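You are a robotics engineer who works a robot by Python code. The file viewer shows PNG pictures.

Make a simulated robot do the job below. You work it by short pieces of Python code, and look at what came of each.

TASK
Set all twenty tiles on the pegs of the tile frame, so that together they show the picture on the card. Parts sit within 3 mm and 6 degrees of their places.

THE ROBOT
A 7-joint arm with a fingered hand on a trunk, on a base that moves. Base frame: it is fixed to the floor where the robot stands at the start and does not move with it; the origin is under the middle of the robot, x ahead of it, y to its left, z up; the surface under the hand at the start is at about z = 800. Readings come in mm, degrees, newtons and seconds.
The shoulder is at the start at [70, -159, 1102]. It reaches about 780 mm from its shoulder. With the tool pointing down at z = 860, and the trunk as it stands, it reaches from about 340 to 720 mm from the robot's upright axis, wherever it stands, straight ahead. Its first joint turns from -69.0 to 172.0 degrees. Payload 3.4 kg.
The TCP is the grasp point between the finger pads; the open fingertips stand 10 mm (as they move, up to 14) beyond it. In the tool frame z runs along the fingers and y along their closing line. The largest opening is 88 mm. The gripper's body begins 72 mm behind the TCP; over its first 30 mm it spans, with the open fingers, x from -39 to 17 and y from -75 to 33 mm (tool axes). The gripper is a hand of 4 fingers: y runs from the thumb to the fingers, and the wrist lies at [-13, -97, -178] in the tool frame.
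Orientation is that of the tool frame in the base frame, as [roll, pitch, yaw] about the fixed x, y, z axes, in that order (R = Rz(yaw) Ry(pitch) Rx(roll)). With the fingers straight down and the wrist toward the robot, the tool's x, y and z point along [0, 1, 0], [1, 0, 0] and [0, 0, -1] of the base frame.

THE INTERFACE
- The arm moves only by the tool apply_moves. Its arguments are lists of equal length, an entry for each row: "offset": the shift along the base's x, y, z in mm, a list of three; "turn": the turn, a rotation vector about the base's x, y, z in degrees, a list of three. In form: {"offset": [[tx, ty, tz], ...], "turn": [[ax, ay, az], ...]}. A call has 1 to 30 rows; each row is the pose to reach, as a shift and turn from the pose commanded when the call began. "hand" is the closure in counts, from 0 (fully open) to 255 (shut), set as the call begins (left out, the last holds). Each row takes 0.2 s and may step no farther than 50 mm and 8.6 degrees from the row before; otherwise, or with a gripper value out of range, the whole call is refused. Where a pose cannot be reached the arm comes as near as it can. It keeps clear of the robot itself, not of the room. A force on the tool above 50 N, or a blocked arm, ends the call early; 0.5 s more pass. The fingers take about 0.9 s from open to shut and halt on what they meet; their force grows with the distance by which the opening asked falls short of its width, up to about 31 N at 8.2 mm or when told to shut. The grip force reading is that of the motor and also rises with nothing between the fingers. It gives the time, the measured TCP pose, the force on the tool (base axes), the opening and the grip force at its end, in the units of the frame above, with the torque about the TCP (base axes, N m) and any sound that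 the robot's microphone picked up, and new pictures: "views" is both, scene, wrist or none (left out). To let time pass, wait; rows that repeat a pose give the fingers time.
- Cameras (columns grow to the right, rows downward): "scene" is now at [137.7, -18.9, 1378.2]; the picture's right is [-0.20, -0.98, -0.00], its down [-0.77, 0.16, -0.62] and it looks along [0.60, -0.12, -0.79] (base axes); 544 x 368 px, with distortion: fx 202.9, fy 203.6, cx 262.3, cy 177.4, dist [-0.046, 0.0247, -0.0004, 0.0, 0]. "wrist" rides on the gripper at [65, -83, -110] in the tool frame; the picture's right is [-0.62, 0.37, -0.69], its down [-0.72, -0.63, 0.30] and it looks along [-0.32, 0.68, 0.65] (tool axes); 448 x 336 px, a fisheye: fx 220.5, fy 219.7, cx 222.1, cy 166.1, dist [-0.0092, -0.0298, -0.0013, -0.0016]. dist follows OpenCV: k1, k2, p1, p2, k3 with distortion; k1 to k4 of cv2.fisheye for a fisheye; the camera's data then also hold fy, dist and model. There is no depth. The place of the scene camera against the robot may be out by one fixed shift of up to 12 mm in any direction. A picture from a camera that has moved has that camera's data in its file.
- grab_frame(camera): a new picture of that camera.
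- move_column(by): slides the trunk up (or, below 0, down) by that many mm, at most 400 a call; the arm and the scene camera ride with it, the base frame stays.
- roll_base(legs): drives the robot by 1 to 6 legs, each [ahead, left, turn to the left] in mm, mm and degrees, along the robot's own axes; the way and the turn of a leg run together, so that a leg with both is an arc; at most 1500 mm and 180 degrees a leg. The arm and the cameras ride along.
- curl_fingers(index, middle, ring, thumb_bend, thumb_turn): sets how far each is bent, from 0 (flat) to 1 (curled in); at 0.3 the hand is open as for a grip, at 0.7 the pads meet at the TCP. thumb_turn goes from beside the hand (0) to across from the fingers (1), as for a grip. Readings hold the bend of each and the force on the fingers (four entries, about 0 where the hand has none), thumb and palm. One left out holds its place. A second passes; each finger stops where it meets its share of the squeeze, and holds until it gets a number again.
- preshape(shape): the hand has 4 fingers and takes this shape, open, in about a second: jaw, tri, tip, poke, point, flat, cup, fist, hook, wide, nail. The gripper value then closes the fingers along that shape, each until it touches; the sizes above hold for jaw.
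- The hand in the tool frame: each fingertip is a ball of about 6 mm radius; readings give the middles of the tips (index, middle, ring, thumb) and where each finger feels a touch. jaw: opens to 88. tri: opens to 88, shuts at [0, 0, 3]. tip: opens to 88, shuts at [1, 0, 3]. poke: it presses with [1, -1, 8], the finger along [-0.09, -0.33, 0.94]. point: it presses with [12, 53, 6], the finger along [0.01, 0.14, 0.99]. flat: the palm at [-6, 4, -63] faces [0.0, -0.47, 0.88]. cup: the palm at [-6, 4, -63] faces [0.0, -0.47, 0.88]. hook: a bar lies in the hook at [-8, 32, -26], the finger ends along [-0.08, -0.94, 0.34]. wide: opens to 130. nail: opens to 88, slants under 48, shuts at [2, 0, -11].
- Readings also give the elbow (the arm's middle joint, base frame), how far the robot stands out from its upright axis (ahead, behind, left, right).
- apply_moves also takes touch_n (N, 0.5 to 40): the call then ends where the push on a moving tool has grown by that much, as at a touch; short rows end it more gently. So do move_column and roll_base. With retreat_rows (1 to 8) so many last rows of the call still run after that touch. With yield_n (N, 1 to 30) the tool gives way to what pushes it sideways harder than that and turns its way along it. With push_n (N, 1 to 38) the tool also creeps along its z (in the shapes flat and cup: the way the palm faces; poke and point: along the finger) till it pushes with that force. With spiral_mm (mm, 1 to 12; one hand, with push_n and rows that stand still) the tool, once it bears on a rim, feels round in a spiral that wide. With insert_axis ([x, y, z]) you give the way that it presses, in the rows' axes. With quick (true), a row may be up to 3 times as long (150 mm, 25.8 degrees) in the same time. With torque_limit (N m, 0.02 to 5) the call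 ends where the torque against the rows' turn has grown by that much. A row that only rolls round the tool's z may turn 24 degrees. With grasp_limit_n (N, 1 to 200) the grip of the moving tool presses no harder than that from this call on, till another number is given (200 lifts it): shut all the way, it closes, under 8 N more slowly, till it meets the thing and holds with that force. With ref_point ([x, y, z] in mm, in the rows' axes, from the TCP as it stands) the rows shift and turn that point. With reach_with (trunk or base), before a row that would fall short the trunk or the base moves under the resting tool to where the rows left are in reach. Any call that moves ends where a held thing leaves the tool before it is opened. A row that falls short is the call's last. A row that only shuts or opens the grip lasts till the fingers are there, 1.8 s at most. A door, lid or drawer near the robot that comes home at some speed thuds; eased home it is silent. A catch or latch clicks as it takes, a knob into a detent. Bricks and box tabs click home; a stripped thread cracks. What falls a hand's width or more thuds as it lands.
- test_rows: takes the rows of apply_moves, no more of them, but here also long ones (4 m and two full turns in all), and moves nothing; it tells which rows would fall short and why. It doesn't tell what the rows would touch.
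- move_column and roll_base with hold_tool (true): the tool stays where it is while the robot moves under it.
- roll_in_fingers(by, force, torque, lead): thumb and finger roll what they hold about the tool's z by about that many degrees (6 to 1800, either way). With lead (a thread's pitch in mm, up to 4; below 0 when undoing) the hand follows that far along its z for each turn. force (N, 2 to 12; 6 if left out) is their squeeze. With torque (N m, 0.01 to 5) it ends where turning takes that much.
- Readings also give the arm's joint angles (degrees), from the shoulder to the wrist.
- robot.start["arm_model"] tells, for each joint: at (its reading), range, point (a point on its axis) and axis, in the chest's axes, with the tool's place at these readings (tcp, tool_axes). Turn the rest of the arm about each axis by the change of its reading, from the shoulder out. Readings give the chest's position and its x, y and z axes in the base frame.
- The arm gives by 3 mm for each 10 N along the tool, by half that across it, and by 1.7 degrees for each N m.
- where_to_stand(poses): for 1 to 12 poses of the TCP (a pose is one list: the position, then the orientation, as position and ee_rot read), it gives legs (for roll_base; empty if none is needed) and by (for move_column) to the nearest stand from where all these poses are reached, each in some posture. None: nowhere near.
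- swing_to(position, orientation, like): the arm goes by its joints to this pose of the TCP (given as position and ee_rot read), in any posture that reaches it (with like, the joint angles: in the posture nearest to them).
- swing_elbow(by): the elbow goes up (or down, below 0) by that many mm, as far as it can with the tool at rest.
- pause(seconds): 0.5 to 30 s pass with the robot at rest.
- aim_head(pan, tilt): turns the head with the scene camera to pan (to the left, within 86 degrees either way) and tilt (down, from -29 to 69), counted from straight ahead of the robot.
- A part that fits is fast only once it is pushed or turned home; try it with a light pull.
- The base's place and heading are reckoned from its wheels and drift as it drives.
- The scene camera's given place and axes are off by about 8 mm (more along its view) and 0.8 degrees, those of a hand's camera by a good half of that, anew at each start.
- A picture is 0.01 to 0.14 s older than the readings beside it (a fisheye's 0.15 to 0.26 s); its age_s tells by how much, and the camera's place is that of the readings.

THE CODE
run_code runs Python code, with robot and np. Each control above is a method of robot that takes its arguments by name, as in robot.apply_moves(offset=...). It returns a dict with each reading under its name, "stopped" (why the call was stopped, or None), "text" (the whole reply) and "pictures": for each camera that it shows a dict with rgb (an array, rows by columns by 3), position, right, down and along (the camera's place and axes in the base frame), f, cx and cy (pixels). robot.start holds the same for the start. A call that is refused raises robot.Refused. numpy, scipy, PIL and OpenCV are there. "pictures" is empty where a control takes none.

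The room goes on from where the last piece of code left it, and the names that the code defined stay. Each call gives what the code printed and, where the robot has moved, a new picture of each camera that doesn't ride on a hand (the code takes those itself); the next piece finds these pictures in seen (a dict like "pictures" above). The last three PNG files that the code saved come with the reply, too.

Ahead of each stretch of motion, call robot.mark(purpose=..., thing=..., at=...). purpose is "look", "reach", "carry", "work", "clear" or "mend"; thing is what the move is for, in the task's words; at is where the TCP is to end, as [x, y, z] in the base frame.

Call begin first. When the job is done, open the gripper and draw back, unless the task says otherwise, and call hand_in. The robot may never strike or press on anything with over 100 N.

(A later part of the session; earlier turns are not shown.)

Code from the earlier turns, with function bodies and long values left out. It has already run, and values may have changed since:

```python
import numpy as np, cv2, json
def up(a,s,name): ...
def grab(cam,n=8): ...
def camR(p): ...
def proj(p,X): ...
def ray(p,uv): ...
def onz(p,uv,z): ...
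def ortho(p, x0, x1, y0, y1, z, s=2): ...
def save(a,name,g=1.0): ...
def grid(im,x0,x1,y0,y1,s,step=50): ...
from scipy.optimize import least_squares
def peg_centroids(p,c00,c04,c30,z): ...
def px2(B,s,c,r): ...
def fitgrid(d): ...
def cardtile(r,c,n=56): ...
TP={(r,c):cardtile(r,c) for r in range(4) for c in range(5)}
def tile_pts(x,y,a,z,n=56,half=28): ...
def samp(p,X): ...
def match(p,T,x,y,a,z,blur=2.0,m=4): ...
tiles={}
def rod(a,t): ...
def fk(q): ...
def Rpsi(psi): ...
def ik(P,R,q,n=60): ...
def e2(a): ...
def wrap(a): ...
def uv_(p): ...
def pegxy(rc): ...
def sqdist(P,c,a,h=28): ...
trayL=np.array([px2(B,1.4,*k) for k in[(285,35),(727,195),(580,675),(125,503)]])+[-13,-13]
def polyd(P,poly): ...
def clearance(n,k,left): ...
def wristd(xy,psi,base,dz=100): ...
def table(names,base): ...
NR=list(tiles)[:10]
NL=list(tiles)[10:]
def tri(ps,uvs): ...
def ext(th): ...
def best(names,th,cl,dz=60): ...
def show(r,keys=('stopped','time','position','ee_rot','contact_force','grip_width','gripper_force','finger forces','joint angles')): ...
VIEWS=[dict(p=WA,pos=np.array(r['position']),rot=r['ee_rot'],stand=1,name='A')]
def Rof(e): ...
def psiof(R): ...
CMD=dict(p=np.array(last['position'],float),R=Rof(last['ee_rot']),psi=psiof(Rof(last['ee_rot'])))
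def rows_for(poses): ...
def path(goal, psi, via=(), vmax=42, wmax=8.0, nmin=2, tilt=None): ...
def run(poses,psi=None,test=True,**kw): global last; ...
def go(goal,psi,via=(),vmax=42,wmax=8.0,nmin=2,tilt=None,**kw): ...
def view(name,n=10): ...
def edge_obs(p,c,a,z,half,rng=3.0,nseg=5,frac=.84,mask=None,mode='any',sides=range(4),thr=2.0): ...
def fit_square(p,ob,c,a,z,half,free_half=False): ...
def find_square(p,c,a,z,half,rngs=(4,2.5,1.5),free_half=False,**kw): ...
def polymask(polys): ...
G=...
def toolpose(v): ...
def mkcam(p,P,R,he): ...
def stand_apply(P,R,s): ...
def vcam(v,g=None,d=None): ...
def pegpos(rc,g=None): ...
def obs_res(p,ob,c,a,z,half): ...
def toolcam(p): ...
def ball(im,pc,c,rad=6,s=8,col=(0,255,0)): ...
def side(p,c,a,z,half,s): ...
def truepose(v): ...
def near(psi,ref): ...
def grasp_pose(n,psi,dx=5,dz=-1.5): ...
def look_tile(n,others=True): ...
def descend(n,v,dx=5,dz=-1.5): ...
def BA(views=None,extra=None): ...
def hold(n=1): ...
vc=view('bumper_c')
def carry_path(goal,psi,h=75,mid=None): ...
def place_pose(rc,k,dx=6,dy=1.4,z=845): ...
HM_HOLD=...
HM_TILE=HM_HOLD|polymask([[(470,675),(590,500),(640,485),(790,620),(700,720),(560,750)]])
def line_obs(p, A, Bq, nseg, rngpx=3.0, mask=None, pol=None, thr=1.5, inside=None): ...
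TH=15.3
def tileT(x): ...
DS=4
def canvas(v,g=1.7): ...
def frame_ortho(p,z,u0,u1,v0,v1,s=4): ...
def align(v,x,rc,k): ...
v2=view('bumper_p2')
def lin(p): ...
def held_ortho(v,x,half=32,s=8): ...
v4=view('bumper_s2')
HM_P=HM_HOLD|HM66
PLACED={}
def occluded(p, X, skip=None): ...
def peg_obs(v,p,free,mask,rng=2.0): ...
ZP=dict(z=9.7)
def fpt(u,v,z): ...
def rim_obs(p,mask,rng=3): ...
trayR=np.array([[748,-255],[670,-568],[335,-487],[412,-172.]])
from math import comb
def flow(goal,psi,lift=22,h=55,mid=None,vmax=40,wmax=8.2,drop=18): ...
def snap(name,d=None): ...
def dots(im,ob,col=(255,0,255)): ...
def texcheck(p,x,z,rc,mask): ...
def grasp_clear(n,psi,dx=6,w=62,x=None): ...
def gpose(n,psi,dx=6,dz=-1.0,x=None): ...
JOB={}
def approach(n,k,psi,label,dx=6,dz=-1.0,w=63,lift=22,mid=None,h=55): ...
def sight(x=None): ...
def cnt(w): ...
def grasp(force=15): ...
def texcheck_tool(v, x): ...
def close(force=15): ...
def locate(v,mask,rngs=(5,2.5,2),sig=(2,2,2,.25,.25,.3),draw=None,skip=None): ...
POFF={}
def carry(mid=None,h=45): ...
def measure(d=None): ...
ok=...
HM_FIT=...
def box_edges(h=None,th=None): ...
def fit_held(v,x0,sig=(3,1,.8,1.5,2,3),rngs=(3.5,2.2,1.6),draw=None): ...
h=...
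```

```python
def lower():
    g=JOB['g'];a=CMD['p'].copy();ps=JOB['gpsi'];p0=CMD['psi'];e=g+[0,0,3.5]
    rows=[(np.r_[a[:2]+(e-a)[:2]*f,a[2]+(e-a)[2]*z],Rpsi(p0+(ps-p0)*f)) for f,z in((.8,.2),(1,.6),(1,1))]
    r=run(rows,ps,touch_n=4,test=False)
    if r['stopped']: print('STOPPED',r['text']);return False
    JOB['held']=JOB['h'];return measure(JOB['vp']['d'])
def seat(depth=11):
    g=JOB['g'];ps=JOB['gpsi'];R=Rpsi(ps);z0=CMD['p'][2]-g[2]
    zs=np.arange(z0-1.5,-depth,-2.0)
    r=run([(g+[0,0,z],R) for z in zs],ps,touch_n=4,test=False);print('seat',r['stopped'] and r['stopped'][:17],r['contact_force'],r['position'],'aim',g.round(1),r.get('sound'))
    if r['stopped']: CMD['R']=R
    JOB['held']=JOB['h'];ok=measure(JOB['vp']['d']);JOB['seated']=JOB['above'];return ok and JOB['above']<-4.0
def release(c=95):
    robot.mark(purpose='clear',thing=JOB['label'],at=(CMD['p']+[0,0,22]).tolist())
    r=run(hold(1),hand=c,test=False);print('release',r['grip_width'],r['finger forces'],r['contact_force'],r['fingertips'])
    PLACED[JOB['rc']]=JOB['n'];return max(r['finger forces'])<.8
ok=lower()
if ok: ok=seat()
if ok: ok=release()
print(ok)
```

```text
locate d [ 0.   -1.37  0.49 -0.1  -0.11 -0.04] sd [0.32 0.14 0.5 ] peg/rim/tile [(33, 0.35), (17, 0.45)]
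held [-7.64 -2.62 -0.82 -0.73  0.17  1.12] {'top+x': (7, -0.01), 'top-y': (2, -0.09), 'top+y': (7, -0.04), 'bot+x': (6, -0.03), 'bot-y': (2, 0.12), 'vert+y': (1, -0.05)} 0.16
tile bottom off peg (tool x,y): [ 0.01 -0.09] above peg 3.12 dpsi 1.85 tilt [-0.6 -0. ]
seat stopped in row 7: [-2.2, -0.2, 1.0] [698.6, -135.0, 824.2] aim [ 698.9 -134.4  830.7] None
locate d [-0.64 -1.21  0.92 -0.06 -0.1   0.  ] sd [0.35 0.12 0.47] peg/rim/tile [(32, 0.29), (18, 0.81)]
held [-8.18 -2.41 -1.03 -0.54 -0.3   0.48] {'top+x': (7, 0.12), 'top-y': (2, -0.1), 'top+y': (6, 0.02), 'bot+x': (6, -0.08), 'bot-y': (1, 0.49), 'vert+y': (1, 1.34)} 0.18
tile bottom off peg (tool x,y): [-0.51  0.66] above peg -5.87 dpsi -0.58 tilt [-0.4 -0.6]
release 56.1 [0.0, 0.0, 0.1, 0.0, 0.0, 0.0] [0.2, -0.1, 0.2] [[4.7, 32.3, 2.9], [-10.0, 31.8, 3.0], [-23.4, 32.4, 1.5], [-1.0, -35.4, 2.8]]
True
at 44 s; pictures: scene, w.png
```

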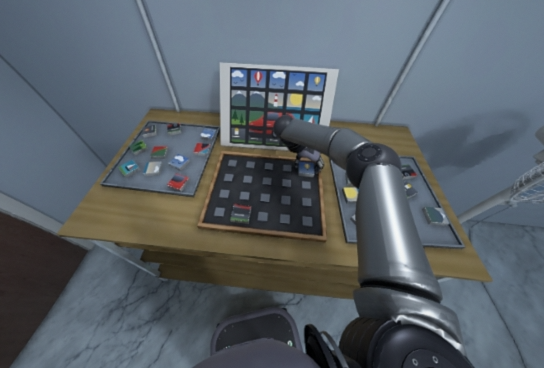

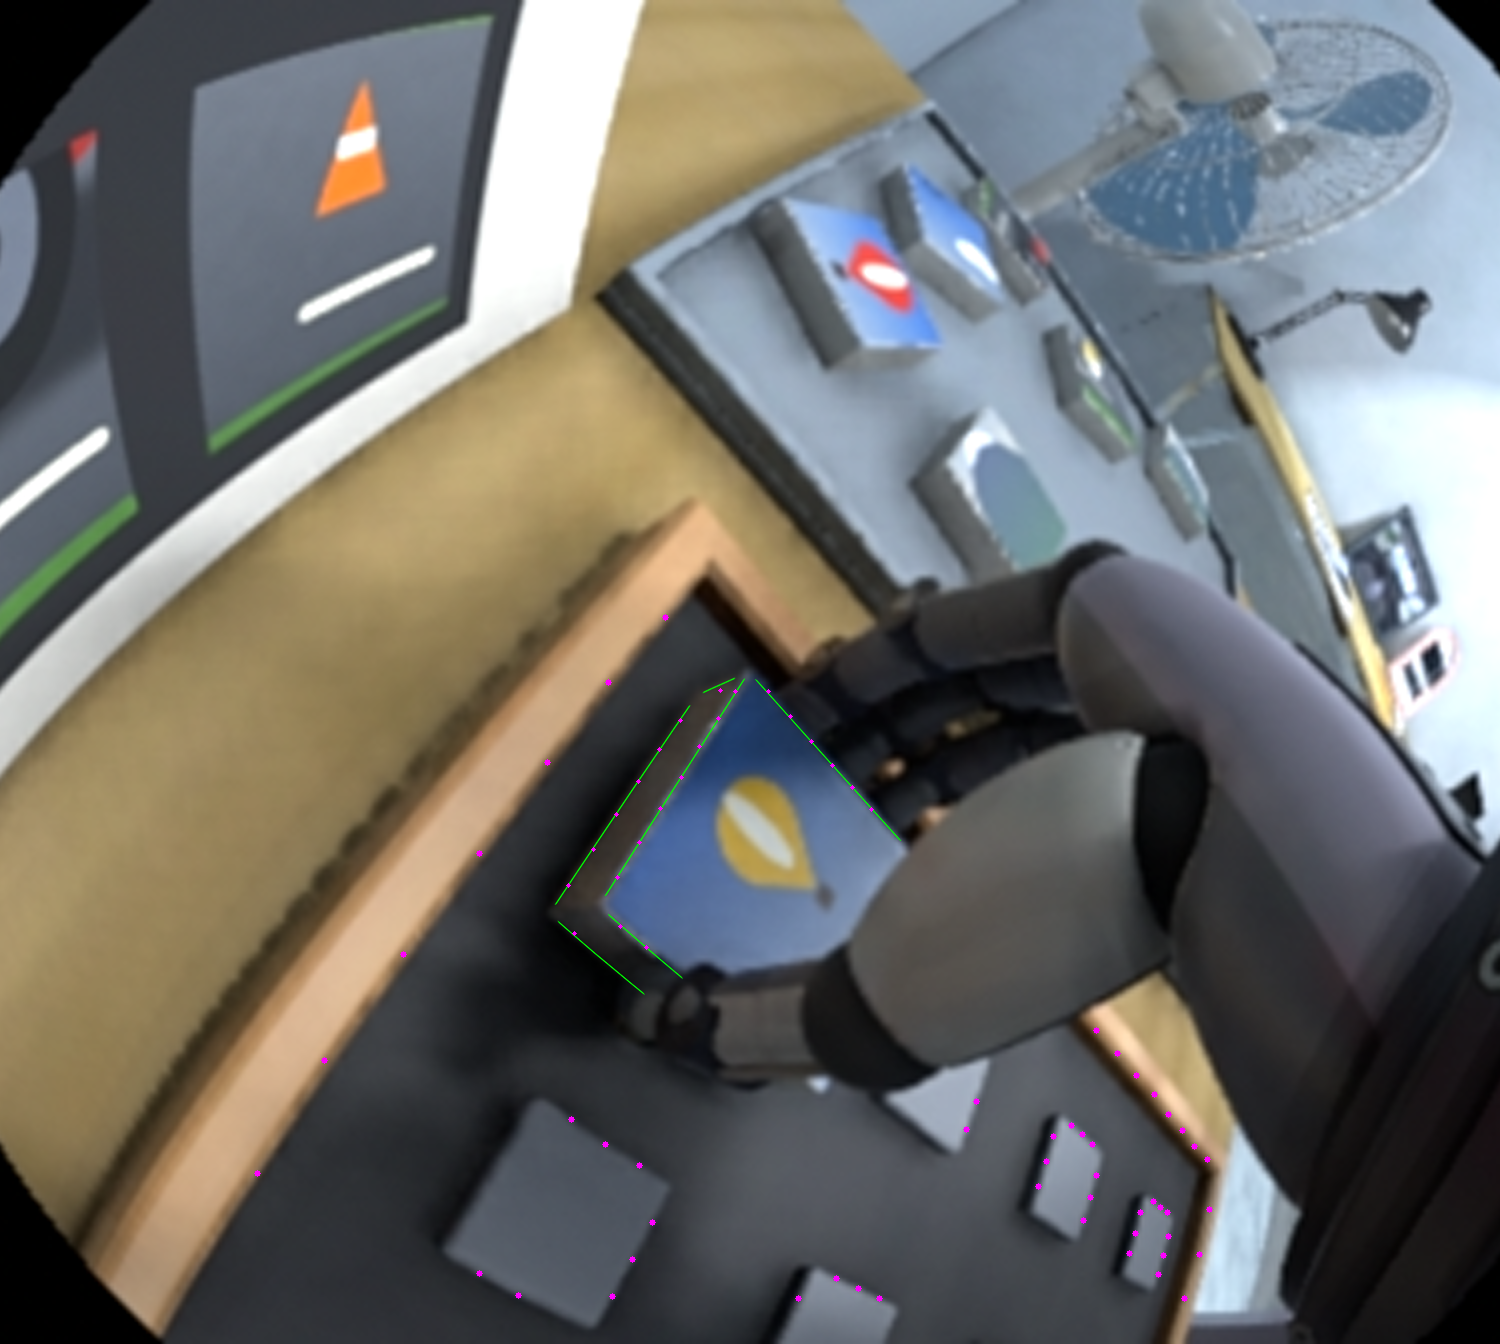

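```python
ok=approach('wheelR',1,-92,'tile with the rear wheel',h=35);print(ok)
```

```text
clearance ((15.5, 'smallcloud'), array([15.4, 12.7,  9.9, 69.9]))
{'stopped': None, 'time': 48.1, 'position': [617.4, -498.0, 852.6], 'contact_force': [0.0, 0.4, -0.1], 'elbow': [391.2, -204.1, 1073.3], 'joint angles': [86.8, 49.9, 54.8, 15.7, -88.7, -59.9, 67.6]}
wheelR was [ 611.6 -496.2  177.9] now [ 611.  -494.   175.9] rms 0.29 [1 6 6 3] card match [(((3, 3), 0), 0.967), (((3, 2), 0), 0.838)]
True
at 48 s; pictures: scene, w.png
```

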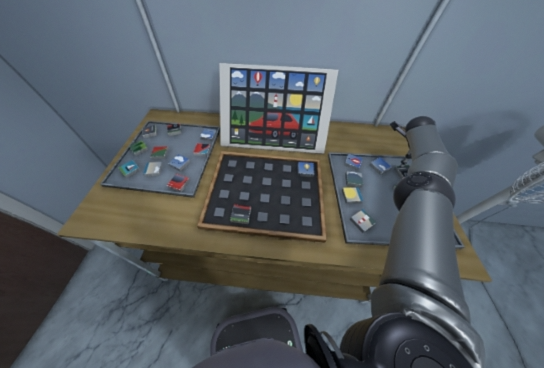

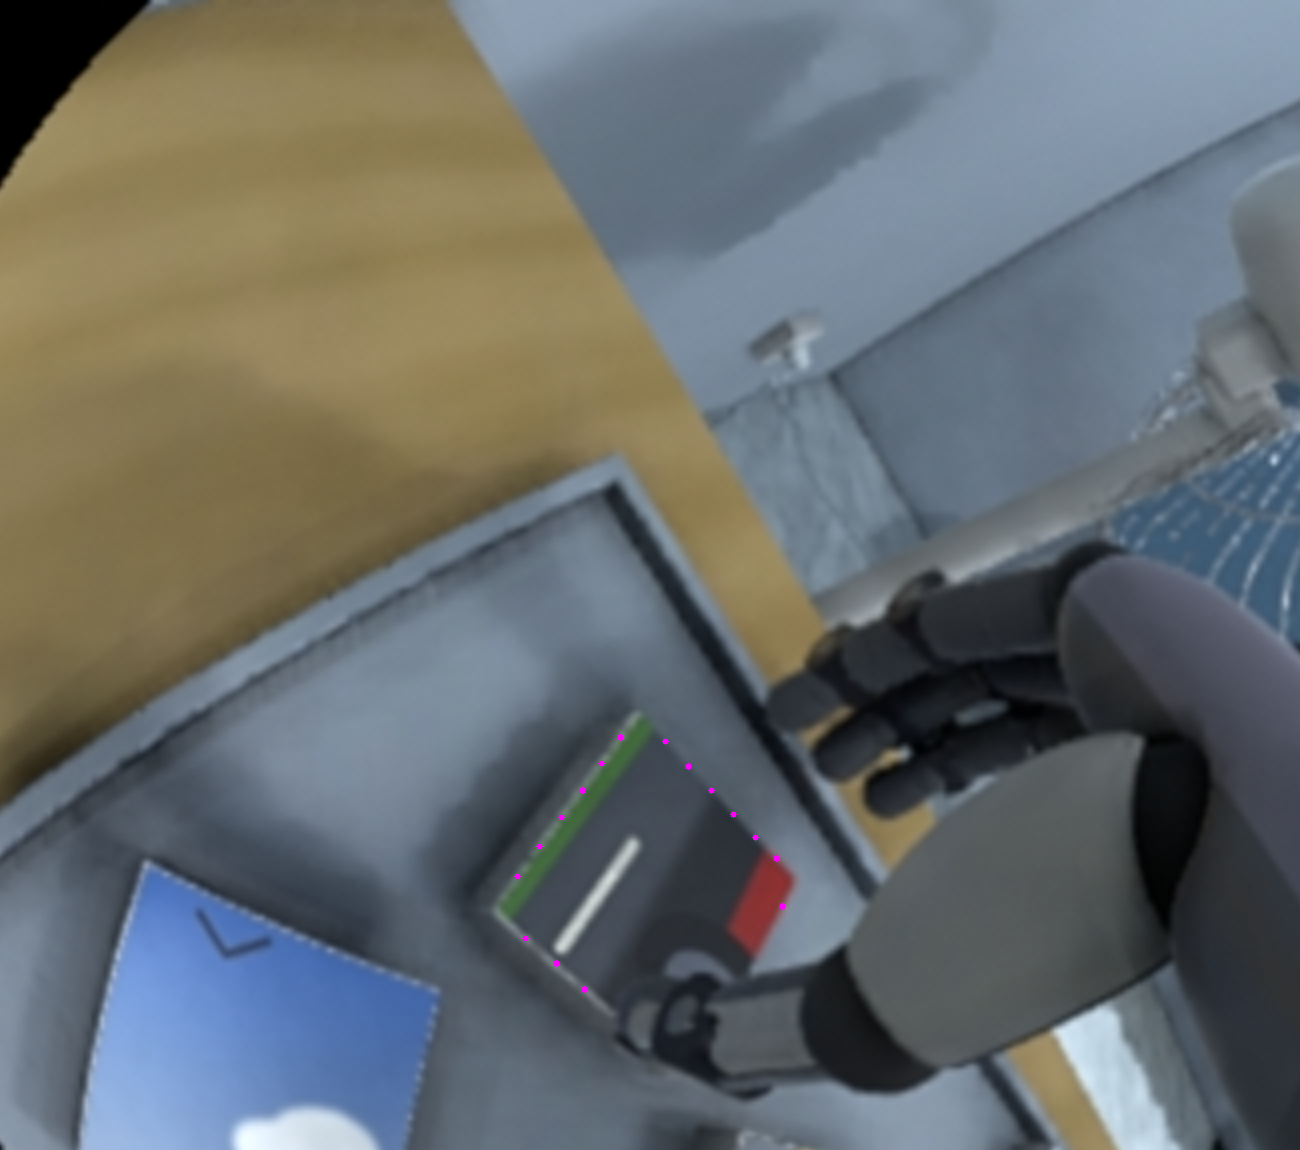

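```python
_align=align
def measure(d=None):
    v=snap(JOB['n']+'_p',d);im=canvas(v);dd,sd=locate(v,HM_TILE,draw=im,skip=JOB['rc'],rngs=(5,2.5,2) if d is None else (3,2))
    x0=JOB['held'].copy();x0[3:5]=0;h=fit_held(v,x0,sig=(2,1,.7,1.2,1.8,2),draw=im);print('held',h[0].round(2),h[2],h[3].round(2))
    JOB.setdefault('yaws',[JOB['held'][5]]).append(h[0][5]);x=h[0].copy();x[5]=np.mean(JOB['yaws'][-3:])
    JOB['g'],JOB['gpsi']=align(v,x,JOB['rc'],JOB['k']);JOB['gpsi']=near(JOB['gpsi'],CMD['psi']);JOB.update(vp=v,h=x)
    P,R=truepose(v);JOB['above']=(P+R@h[0][:3]+R@tileT(h[0])@[0,0,TH])[2]-G['frame'][2]
    save(im[:,100:1600],'w.png');return bool(sd[:3].max()<.8 and h[3]<.6 and np.abs(JOB['g']-CMD['p'])[:2].max()<8)
ok=grasp()
if ok: ok=carry()
print(ok)
```

```text
Traceback (most recent call last):
  File "code37", line 10, in <module>
    ok=grasp()
  File "code33", line 9, in grasp
    r=run(rows,ps,touch_n=4,hand=cnt(JOB['w']))
  File "code11", line 35, in run
    if 'every row is in reach' not in t['text']: raise RuntimeError(t['text'])
                                                 ^^^^^^^^^^^^^^^^^^^^^^^^^^^^^
RuntimeError: would fall short: row 3, 4, 5, 6, 7 (row 3: the arm is stretched; short by 5.0 mm and 1.0 degrees; the last pose is in reach with the trunk moved by -50.0 mm; with reach_with the robot looks for a place from which the rows are in reach)
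fingertips at the last pose, as now bent (base frame): [[620.0, -529.0, 819.0], [605.0, -528.0, 819.0], [592.0, -527.0, 821.0], [620.0, -461.0, 819.0]]
at 48 s; pictures: scene
```

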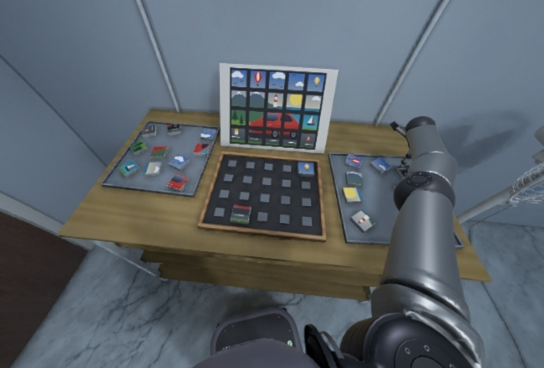

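```python
r=robot.move_column(by=-70,hold_tool=True);last=r;show(r,('stopped','position','ee_rot','elbow','joint angles','chest position'));print(CMD['p'])
ok=sight(JOB['x'])
if ok: ok=grasp()
if ok: ok=carry()
print(ok)
```

```text
{'stopped': None, 'position': [618.2, -498.0, 854.2], 'ee_rot': [179.8, 0.2, -2.1], 'elbow': [376.6, -219.1, 1047.1], 'joint angles': [101.1, 54.8, 54.4, 25.7, -97.7, -67.9, 68.1], 'chest position': [127.1, 151.7, 1027.6]}
[ 617.51728379 -497.46808123  853.50740846]
wheelR was [ 611.  -494.   175.9] now [ 611.1 -494.9  176.1] rms 0.19 [1 6 6 3] card match [(((3, 3), 0), 0.966), (((3, 2), 0), 0.837)]
before closing: card match [(((3, 3), 0), 0.919), (((3, 2), 0), 0.781)]
grip 48.2 [7.4, 3.3, 2.3, 0.1, 12.8, 0.0] [[4.5, 25.9, 2.6], [-8.9, 26.1, 3.1], [-22.8, 25.1, 0.4], [-0.8, -28.1, 3.2]] [-0.2, 0.0, 0.1]
held [-5.61 -1.82 -1.55 -0.56 -0.19  2.07] {'top+x': (7, 0.05), 'top-y': (2, -0.24), 'top+y': (7, -0.06), 'bot+x': (6, -0.22), 'bot-y': (2, 0.34), 'vert+y': (1, -0.42)} 0.25
{'stopped': None, 'time': 58.9, 'position': [512.4, 0.6, 844.4], 'contact_force': [0.1, 0.1, -0.1], 'grip_width': 46.2, 'finger forces': [8.6, 4.3, 2.1, 0.0, 15.0, 0.0], 'elbow': [267.2, -273.3, 1065.2], 'joint angles': [130.1, 77.8, 45.6, 125.1, -63.8, -50.8, -39.6]}
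locate d [ 0.11 -0.79 -0.66  0.1   0.08  0.04] sd [0.2  0.12 0.29] peg/rim/tile [(52, 0.3), (29, 0.39), (10, 0.39)]
held [-6.01 -1.98 -1.95  0.32  0.08  1.13] {'top+x': (7, -0.07), 'top-y': (2, 0.21), 'top+y': (6, 0.15), 'bot+x': (6, 0.08), 'bot-y': (2, -0.37), 'vert+y': (1, 0.12)} 0.18
tile bottom off peg (tool x,y): [ 1.49 -0.55] above peg 13.16 dpsi -0.24 tilt [0.3 0.1]
True
at 59 s; pictures: scene, g.png, w.png
```

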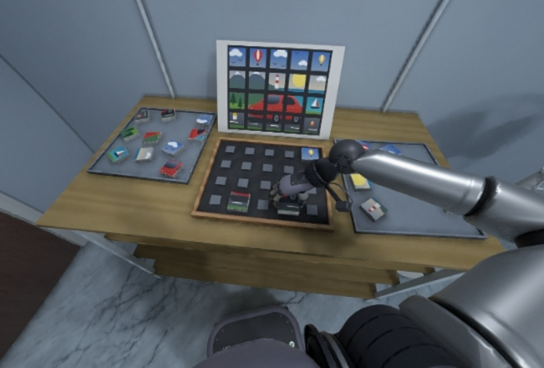

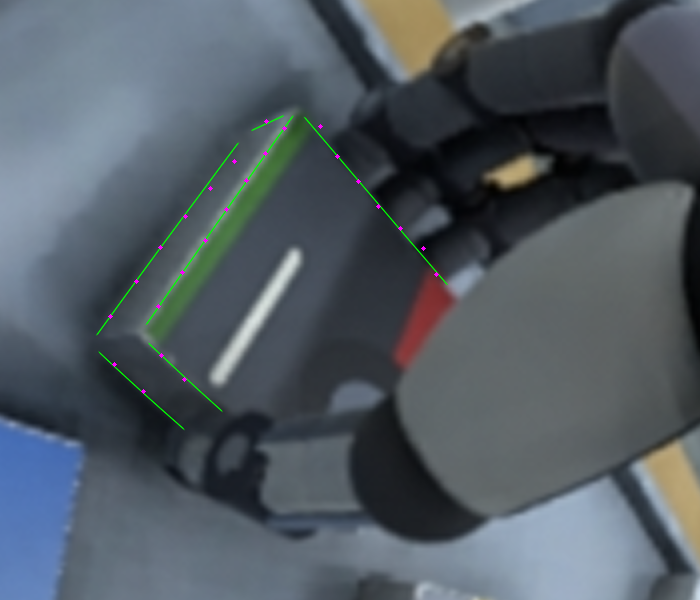

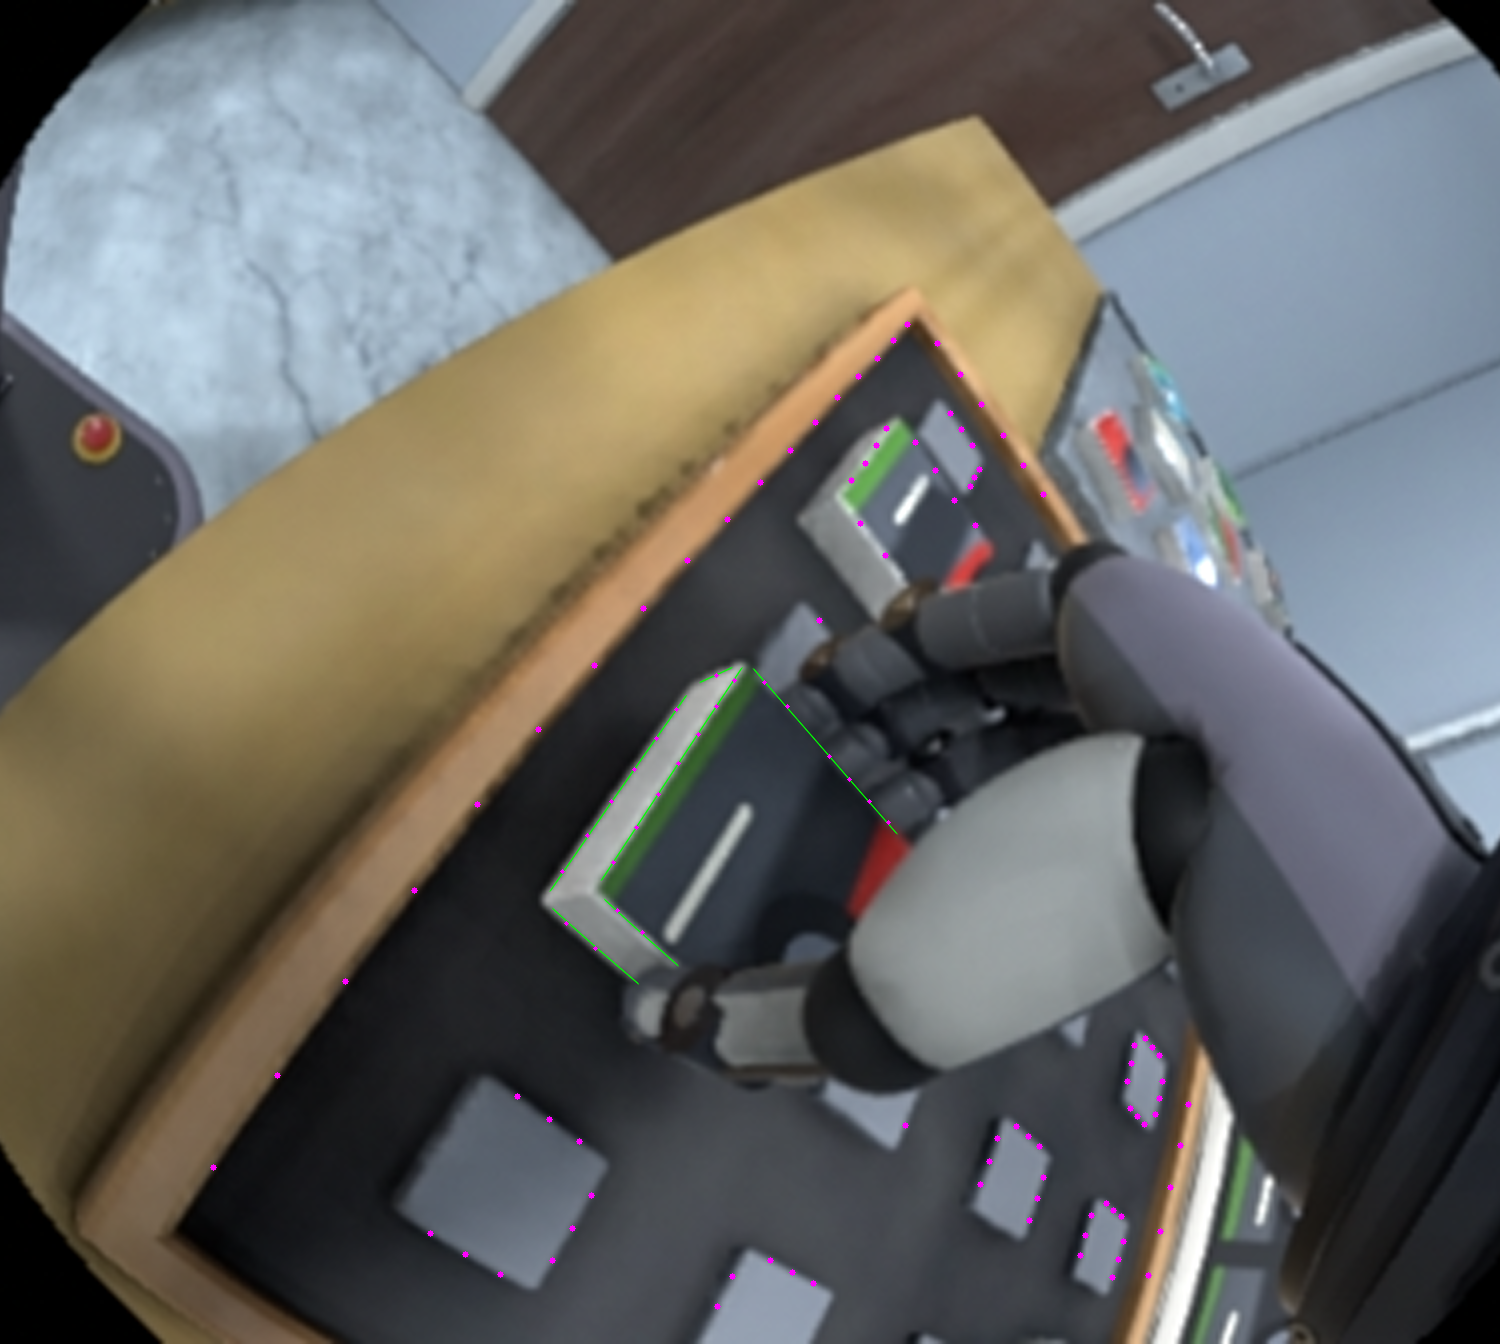

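```python
def put():
    ok=lower()
    if ok: ok=seat()
    if ok: ok=release()
    import shutil;shutil.copy('w.png','p.png');return ok
ok=put();print(ok,JOB['vp']['poff'])
if ok: ok=approach('mountA',1,69,'tile with the tall mountain',h=35)
print(ok)
```

```text
locate d [-0.39  0.08 -0.49  0.07  0.03 -0.02] sd [0.2  0.11 0.27] peg/rim/tile [(52, 0.33), (28, 0.33), (10, 0.45)]
held [-5.98 -2.16 -2.21  0.47  0.34  1.13] {'top+x': (7, -0.12), 'top-y': (2, 0.18), 'top+y': (6, 0.1), 'bot+x': (6, 0.09), 'bot-y': (2, -0.26), 'vert+y': (1, 0.2)} 0.22
tile bottom off peg (tool x,y): [-0.09  0.1 ] above peg 3.65 dpsi -0.53 tilt [0.4 0.4]
seat stopped in row 7: [1.4, 0.5, -0.1] [515.8, 0.6, 825.9] aim [5.152e+02 2.000e-01 8.299e+02] None
locate d [-0.9  -0.56 -0.8   0.12 -0.02  0.02] sd [0.2  0.1  0.25] peg/rim/tile [(57, 0.33), (28, 0.3), (10, 0.33)]
held [-6.08 -2.24 -2.45  0.25  0.86  1.1 ] {'top+x': (7, -0.05), 'top-y': (2, 0.12), 'top+y': (6, 0.06), 'bot+x': (6, 0.08), 'bot-y': (2, -0.17), 'vert+y': (1, 0.12)} 0.15
tile bottom off peg (tool x,y): [-0.15 -0.26] above peg -4.92 dpsi -0.31 tilt [0.1 0.9]
release 55.5 [0.0, 0.0, 0.1, 0.1, 0.0, 0.0] [0.9, 0.1, 0.0] [[4.5, 33.9, 2.8], [-10.3, 33.6, 3.0], [-23.0, 34.2, -0.5], [-2.1, -34.8, 2.1]]
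True {(3, 1): (array([0.4339267 , 0.36863386]), 10)}
clearance ((29.0, 'sun'), array([19.1, 20.9, 22.6, 94.2]))
{'stopped': None, 'time': 67.0, 'position': [610.7, -286.0, 850.6], 'contact_force': [0.0, 0.3, 0.1], 'elbow': [326.5, -253.2, 1066.1], 'joint angles': [112.8, 66.1, 49.7, 50.4, -33.3, -83.0, -95.0]}
mountA was [ 616. -288.  -21.] now [ 619.1 -290.8  -22.2] rms 0.69 [1 6 6 2] card match [(((1, 1), 0), 0.879), (((2, 0), 2), 0.785)]
False
at 67 s; pictures: scene, p.png, w.png
```

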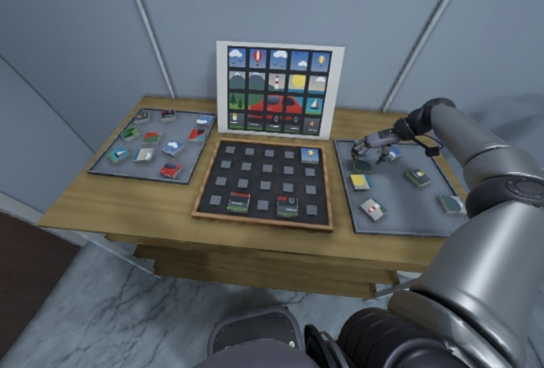

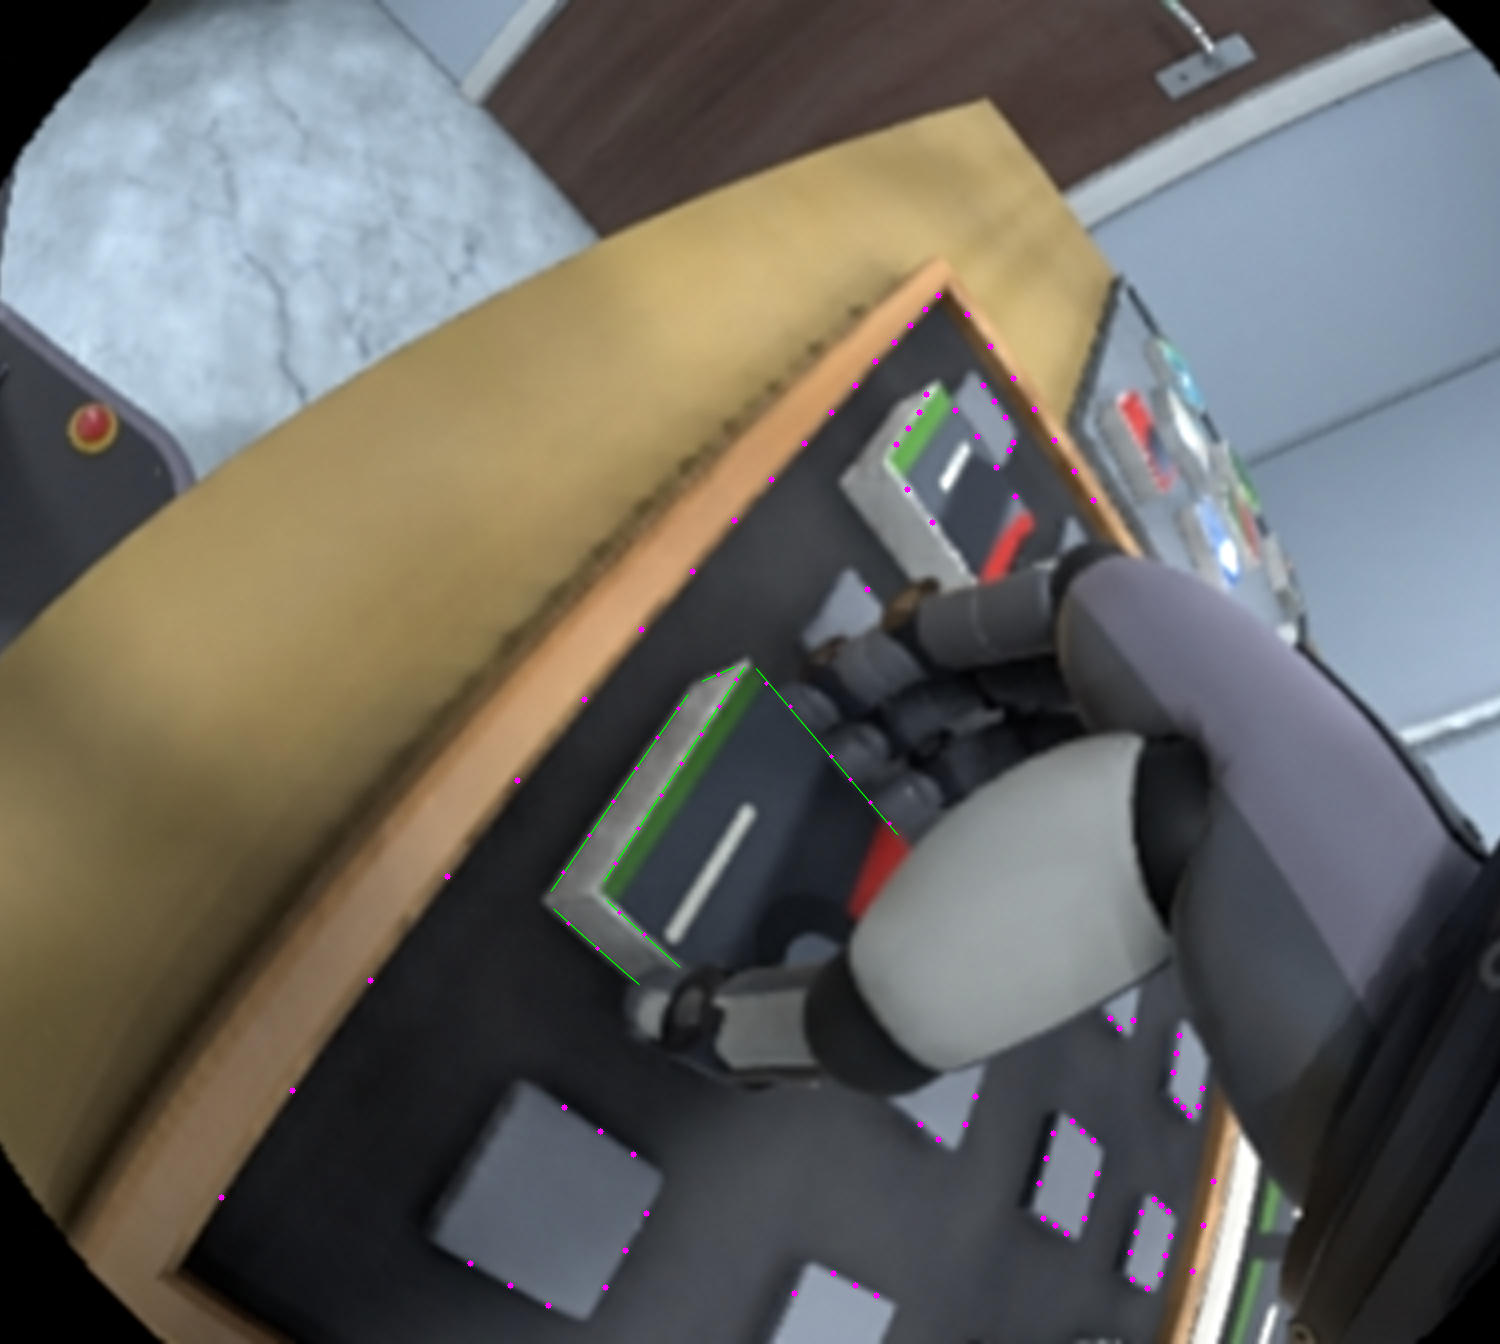

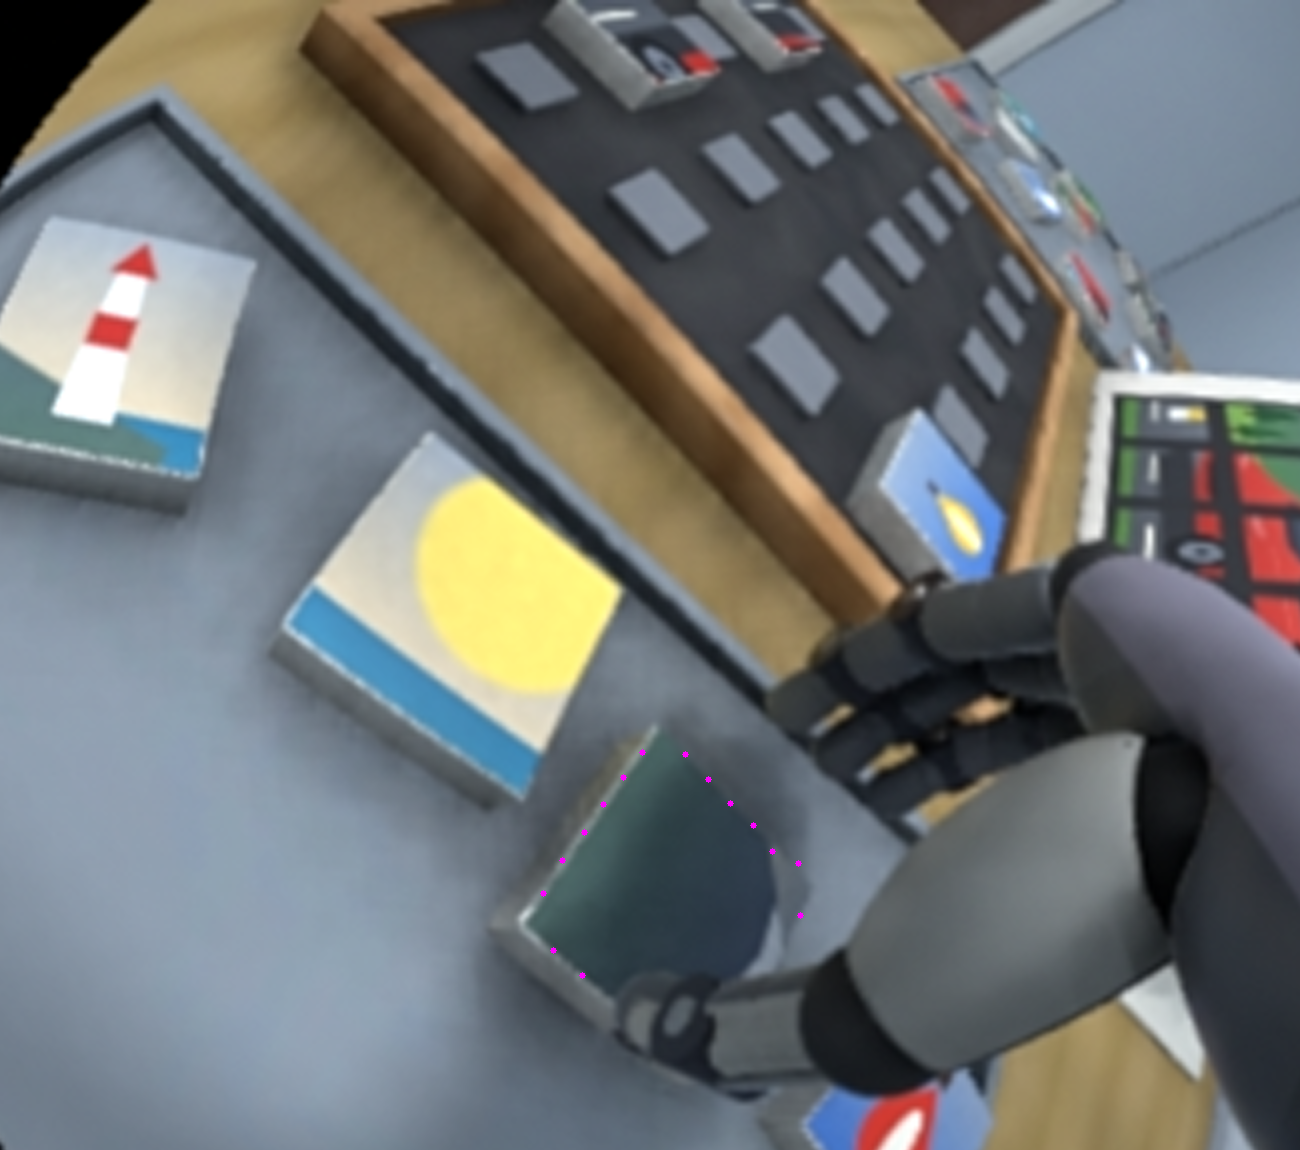

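```python
def fit_square(p,ob,c,a,z,half,free_half=False):
    UV=np.array([o[1] for o in ob]);S=np.array([o[0] for o in ob]);P=onz(p,UV,z)[:,:2];w=np.array([o[3] for o in ob])
    def res(v):
        n=np.stack([np.cos(np.radians(v[2]+90*S)),np.sin(np.radians(v[2]+90*S))],-1)
        return np.r_[(((P-v[:2])*n).sum(1)-v[3])*w,(v[3]-half)*(0.01 if free_half else 100),(v[:2]-c)*.01]
    o=least_squares(res,[*c,a,half],loss='soft_l1',f_scale=.3);return o.x,np.percentile(np.abs(o.fun[:-3]),70)
def insert():
    g=JOB['g'];a=CMD['p'].copy();ps=JOB['gpsi'];p0=CMD['psi'];z0=a[2]-g[2]
    zs=[z0-1.5]+list(np.linspace(z0-4.5,-11,9))
    rows=[(np.r_[a[:2]+(g-a)[:2]*f,g[2]+z],Rpsi(p0+(ps-p0)*f)) for f,z in zip([.8]+[1]*9,zs)]
    r=run(rows,ps,touch_n=4,test=False);print('seat',r['stopped'] and r['stopped'][:17],r['contact_force'],r['position'],'aim',g.round(1),r.get('sound'))
    if r['stopped']: CMD['R']=Rpsi(ps)
    JOB['held']=JOB['h'];ok=measure(JOB['vp']['d']);JOB['seated']=JOB['above'];return ok and JOB['above']<-4.0
def put():
    ok=insert()
    if ok: ok=release()
    import shutil;shutil.copy('w.png','p.png');return ok
def cycle(mid=None,h=45):
    ok=grasp()
    if ok: ok=carry(mid,h)
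    if ok: ok=put()
    return ok
ok=cycle();print(ok,JOB['vp']['poff'])
```

```text
before closing: card match [(((1, 1), 2), 0.872), (((1, 0), 2), 0.819)]
grip 47.7 [7.6, 3.9, 2.1, 0.0, 13.9, 0.0] [[5.3, 27.2, 3.1], [-8.7, 26.4, 2.9], [-23.2, 27.0, -0.8], [1.0, -26.3, 3.2]] [-0.2, 0.8, -0.9]
held [-6.51 -1.31 -0.55  0.44 -0.14  2.62] {'top+x': (7, 0.15), 'top-y': (2, 0.13), 'top+y': (5, 0.08), 'bot+x': (6, -0.22), 'bot-y': (2, -1.33), 'vert+y': (1, 1.37)} 0.52
{'stopped': None, 'time': 73.5, 'position': [684.2, 86.6, 841.6], 'contact_force': [-0.4, 0.6, -0.6], 'grip_width': 46.9, 'finger forces': [7.9, 4.3, 2.4, 0.1, 14.6, 0.1], 'elbow': [424.0, -149.0, 1101.6], 'joint angles': [111.2, 36.0, 54.8, 80.6, -37.2, -46.1, -55.4]}
locate d [-1.04  0.5   1.47 -0.07  0.16  0.07] sd [0.09 0.08 0.12] peg/rim/tile [(60, 0.34), (22, 0.16), (16, 0.1)]
held [-6.83 -1.03 -0.74  1.03  1.93  0.62] {'top+x': (7, -0.06), 'top-y': (2, 0.12), 'top+y': (7, 0.01), 'bot+x': (6, 0.05), 'bot-y': (2, -0.1), 'vert+y': (1, 0.11)} 0.15
tile bottom off peg (tool x,y): [2.22 0.57] above peg 11.88 dpsi -0.71 tilt [1.2 2.2]
seat stopped in row 10 [-0.7, 2.3, 0.6] [685.3, 85.8, 826.7] aim [686.1  85.7 832.4] None
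locate d [-1.14 -0.76 -0.12 -0.05  0.14  0.12] sd [0.07 0.07 0.11] peg/rim/tile [(65, 0.42), (21, 0.15), (16, 0.1)]
held [-6.53 -0.64 -0.46  0.78  0.79  1.51] {'top+x': (7, -0.1), 'top-y': (2, -0.0), 'top+y': (7, -0.2), 'bot+x': (6, 0.08), 'bot-y': (2, 0.15), 'vert+y': (1, 0.08)} 0.19
tile bottom off peg (tool x,y): [ 0.03 -0.74] above peg -4.5 dpsi -0.25 tilt [0.8 1. ]
release 56.6 [0.0, 0.1, 0.0, 0.0, 0.0, 0.0] [-0.9, -0.4, 0.6] [[5.1, 34.6, 2.5], [-8.5, 34.3, 2.5], [-24.1, 34.0, 0.2], [0.0, -35.1, 3.6]]
True {(3, 1): (array([-0.28734517,  0.44541733]), 16)}
at 77 s; pictures: scene, g.png, w.png, p.png
```

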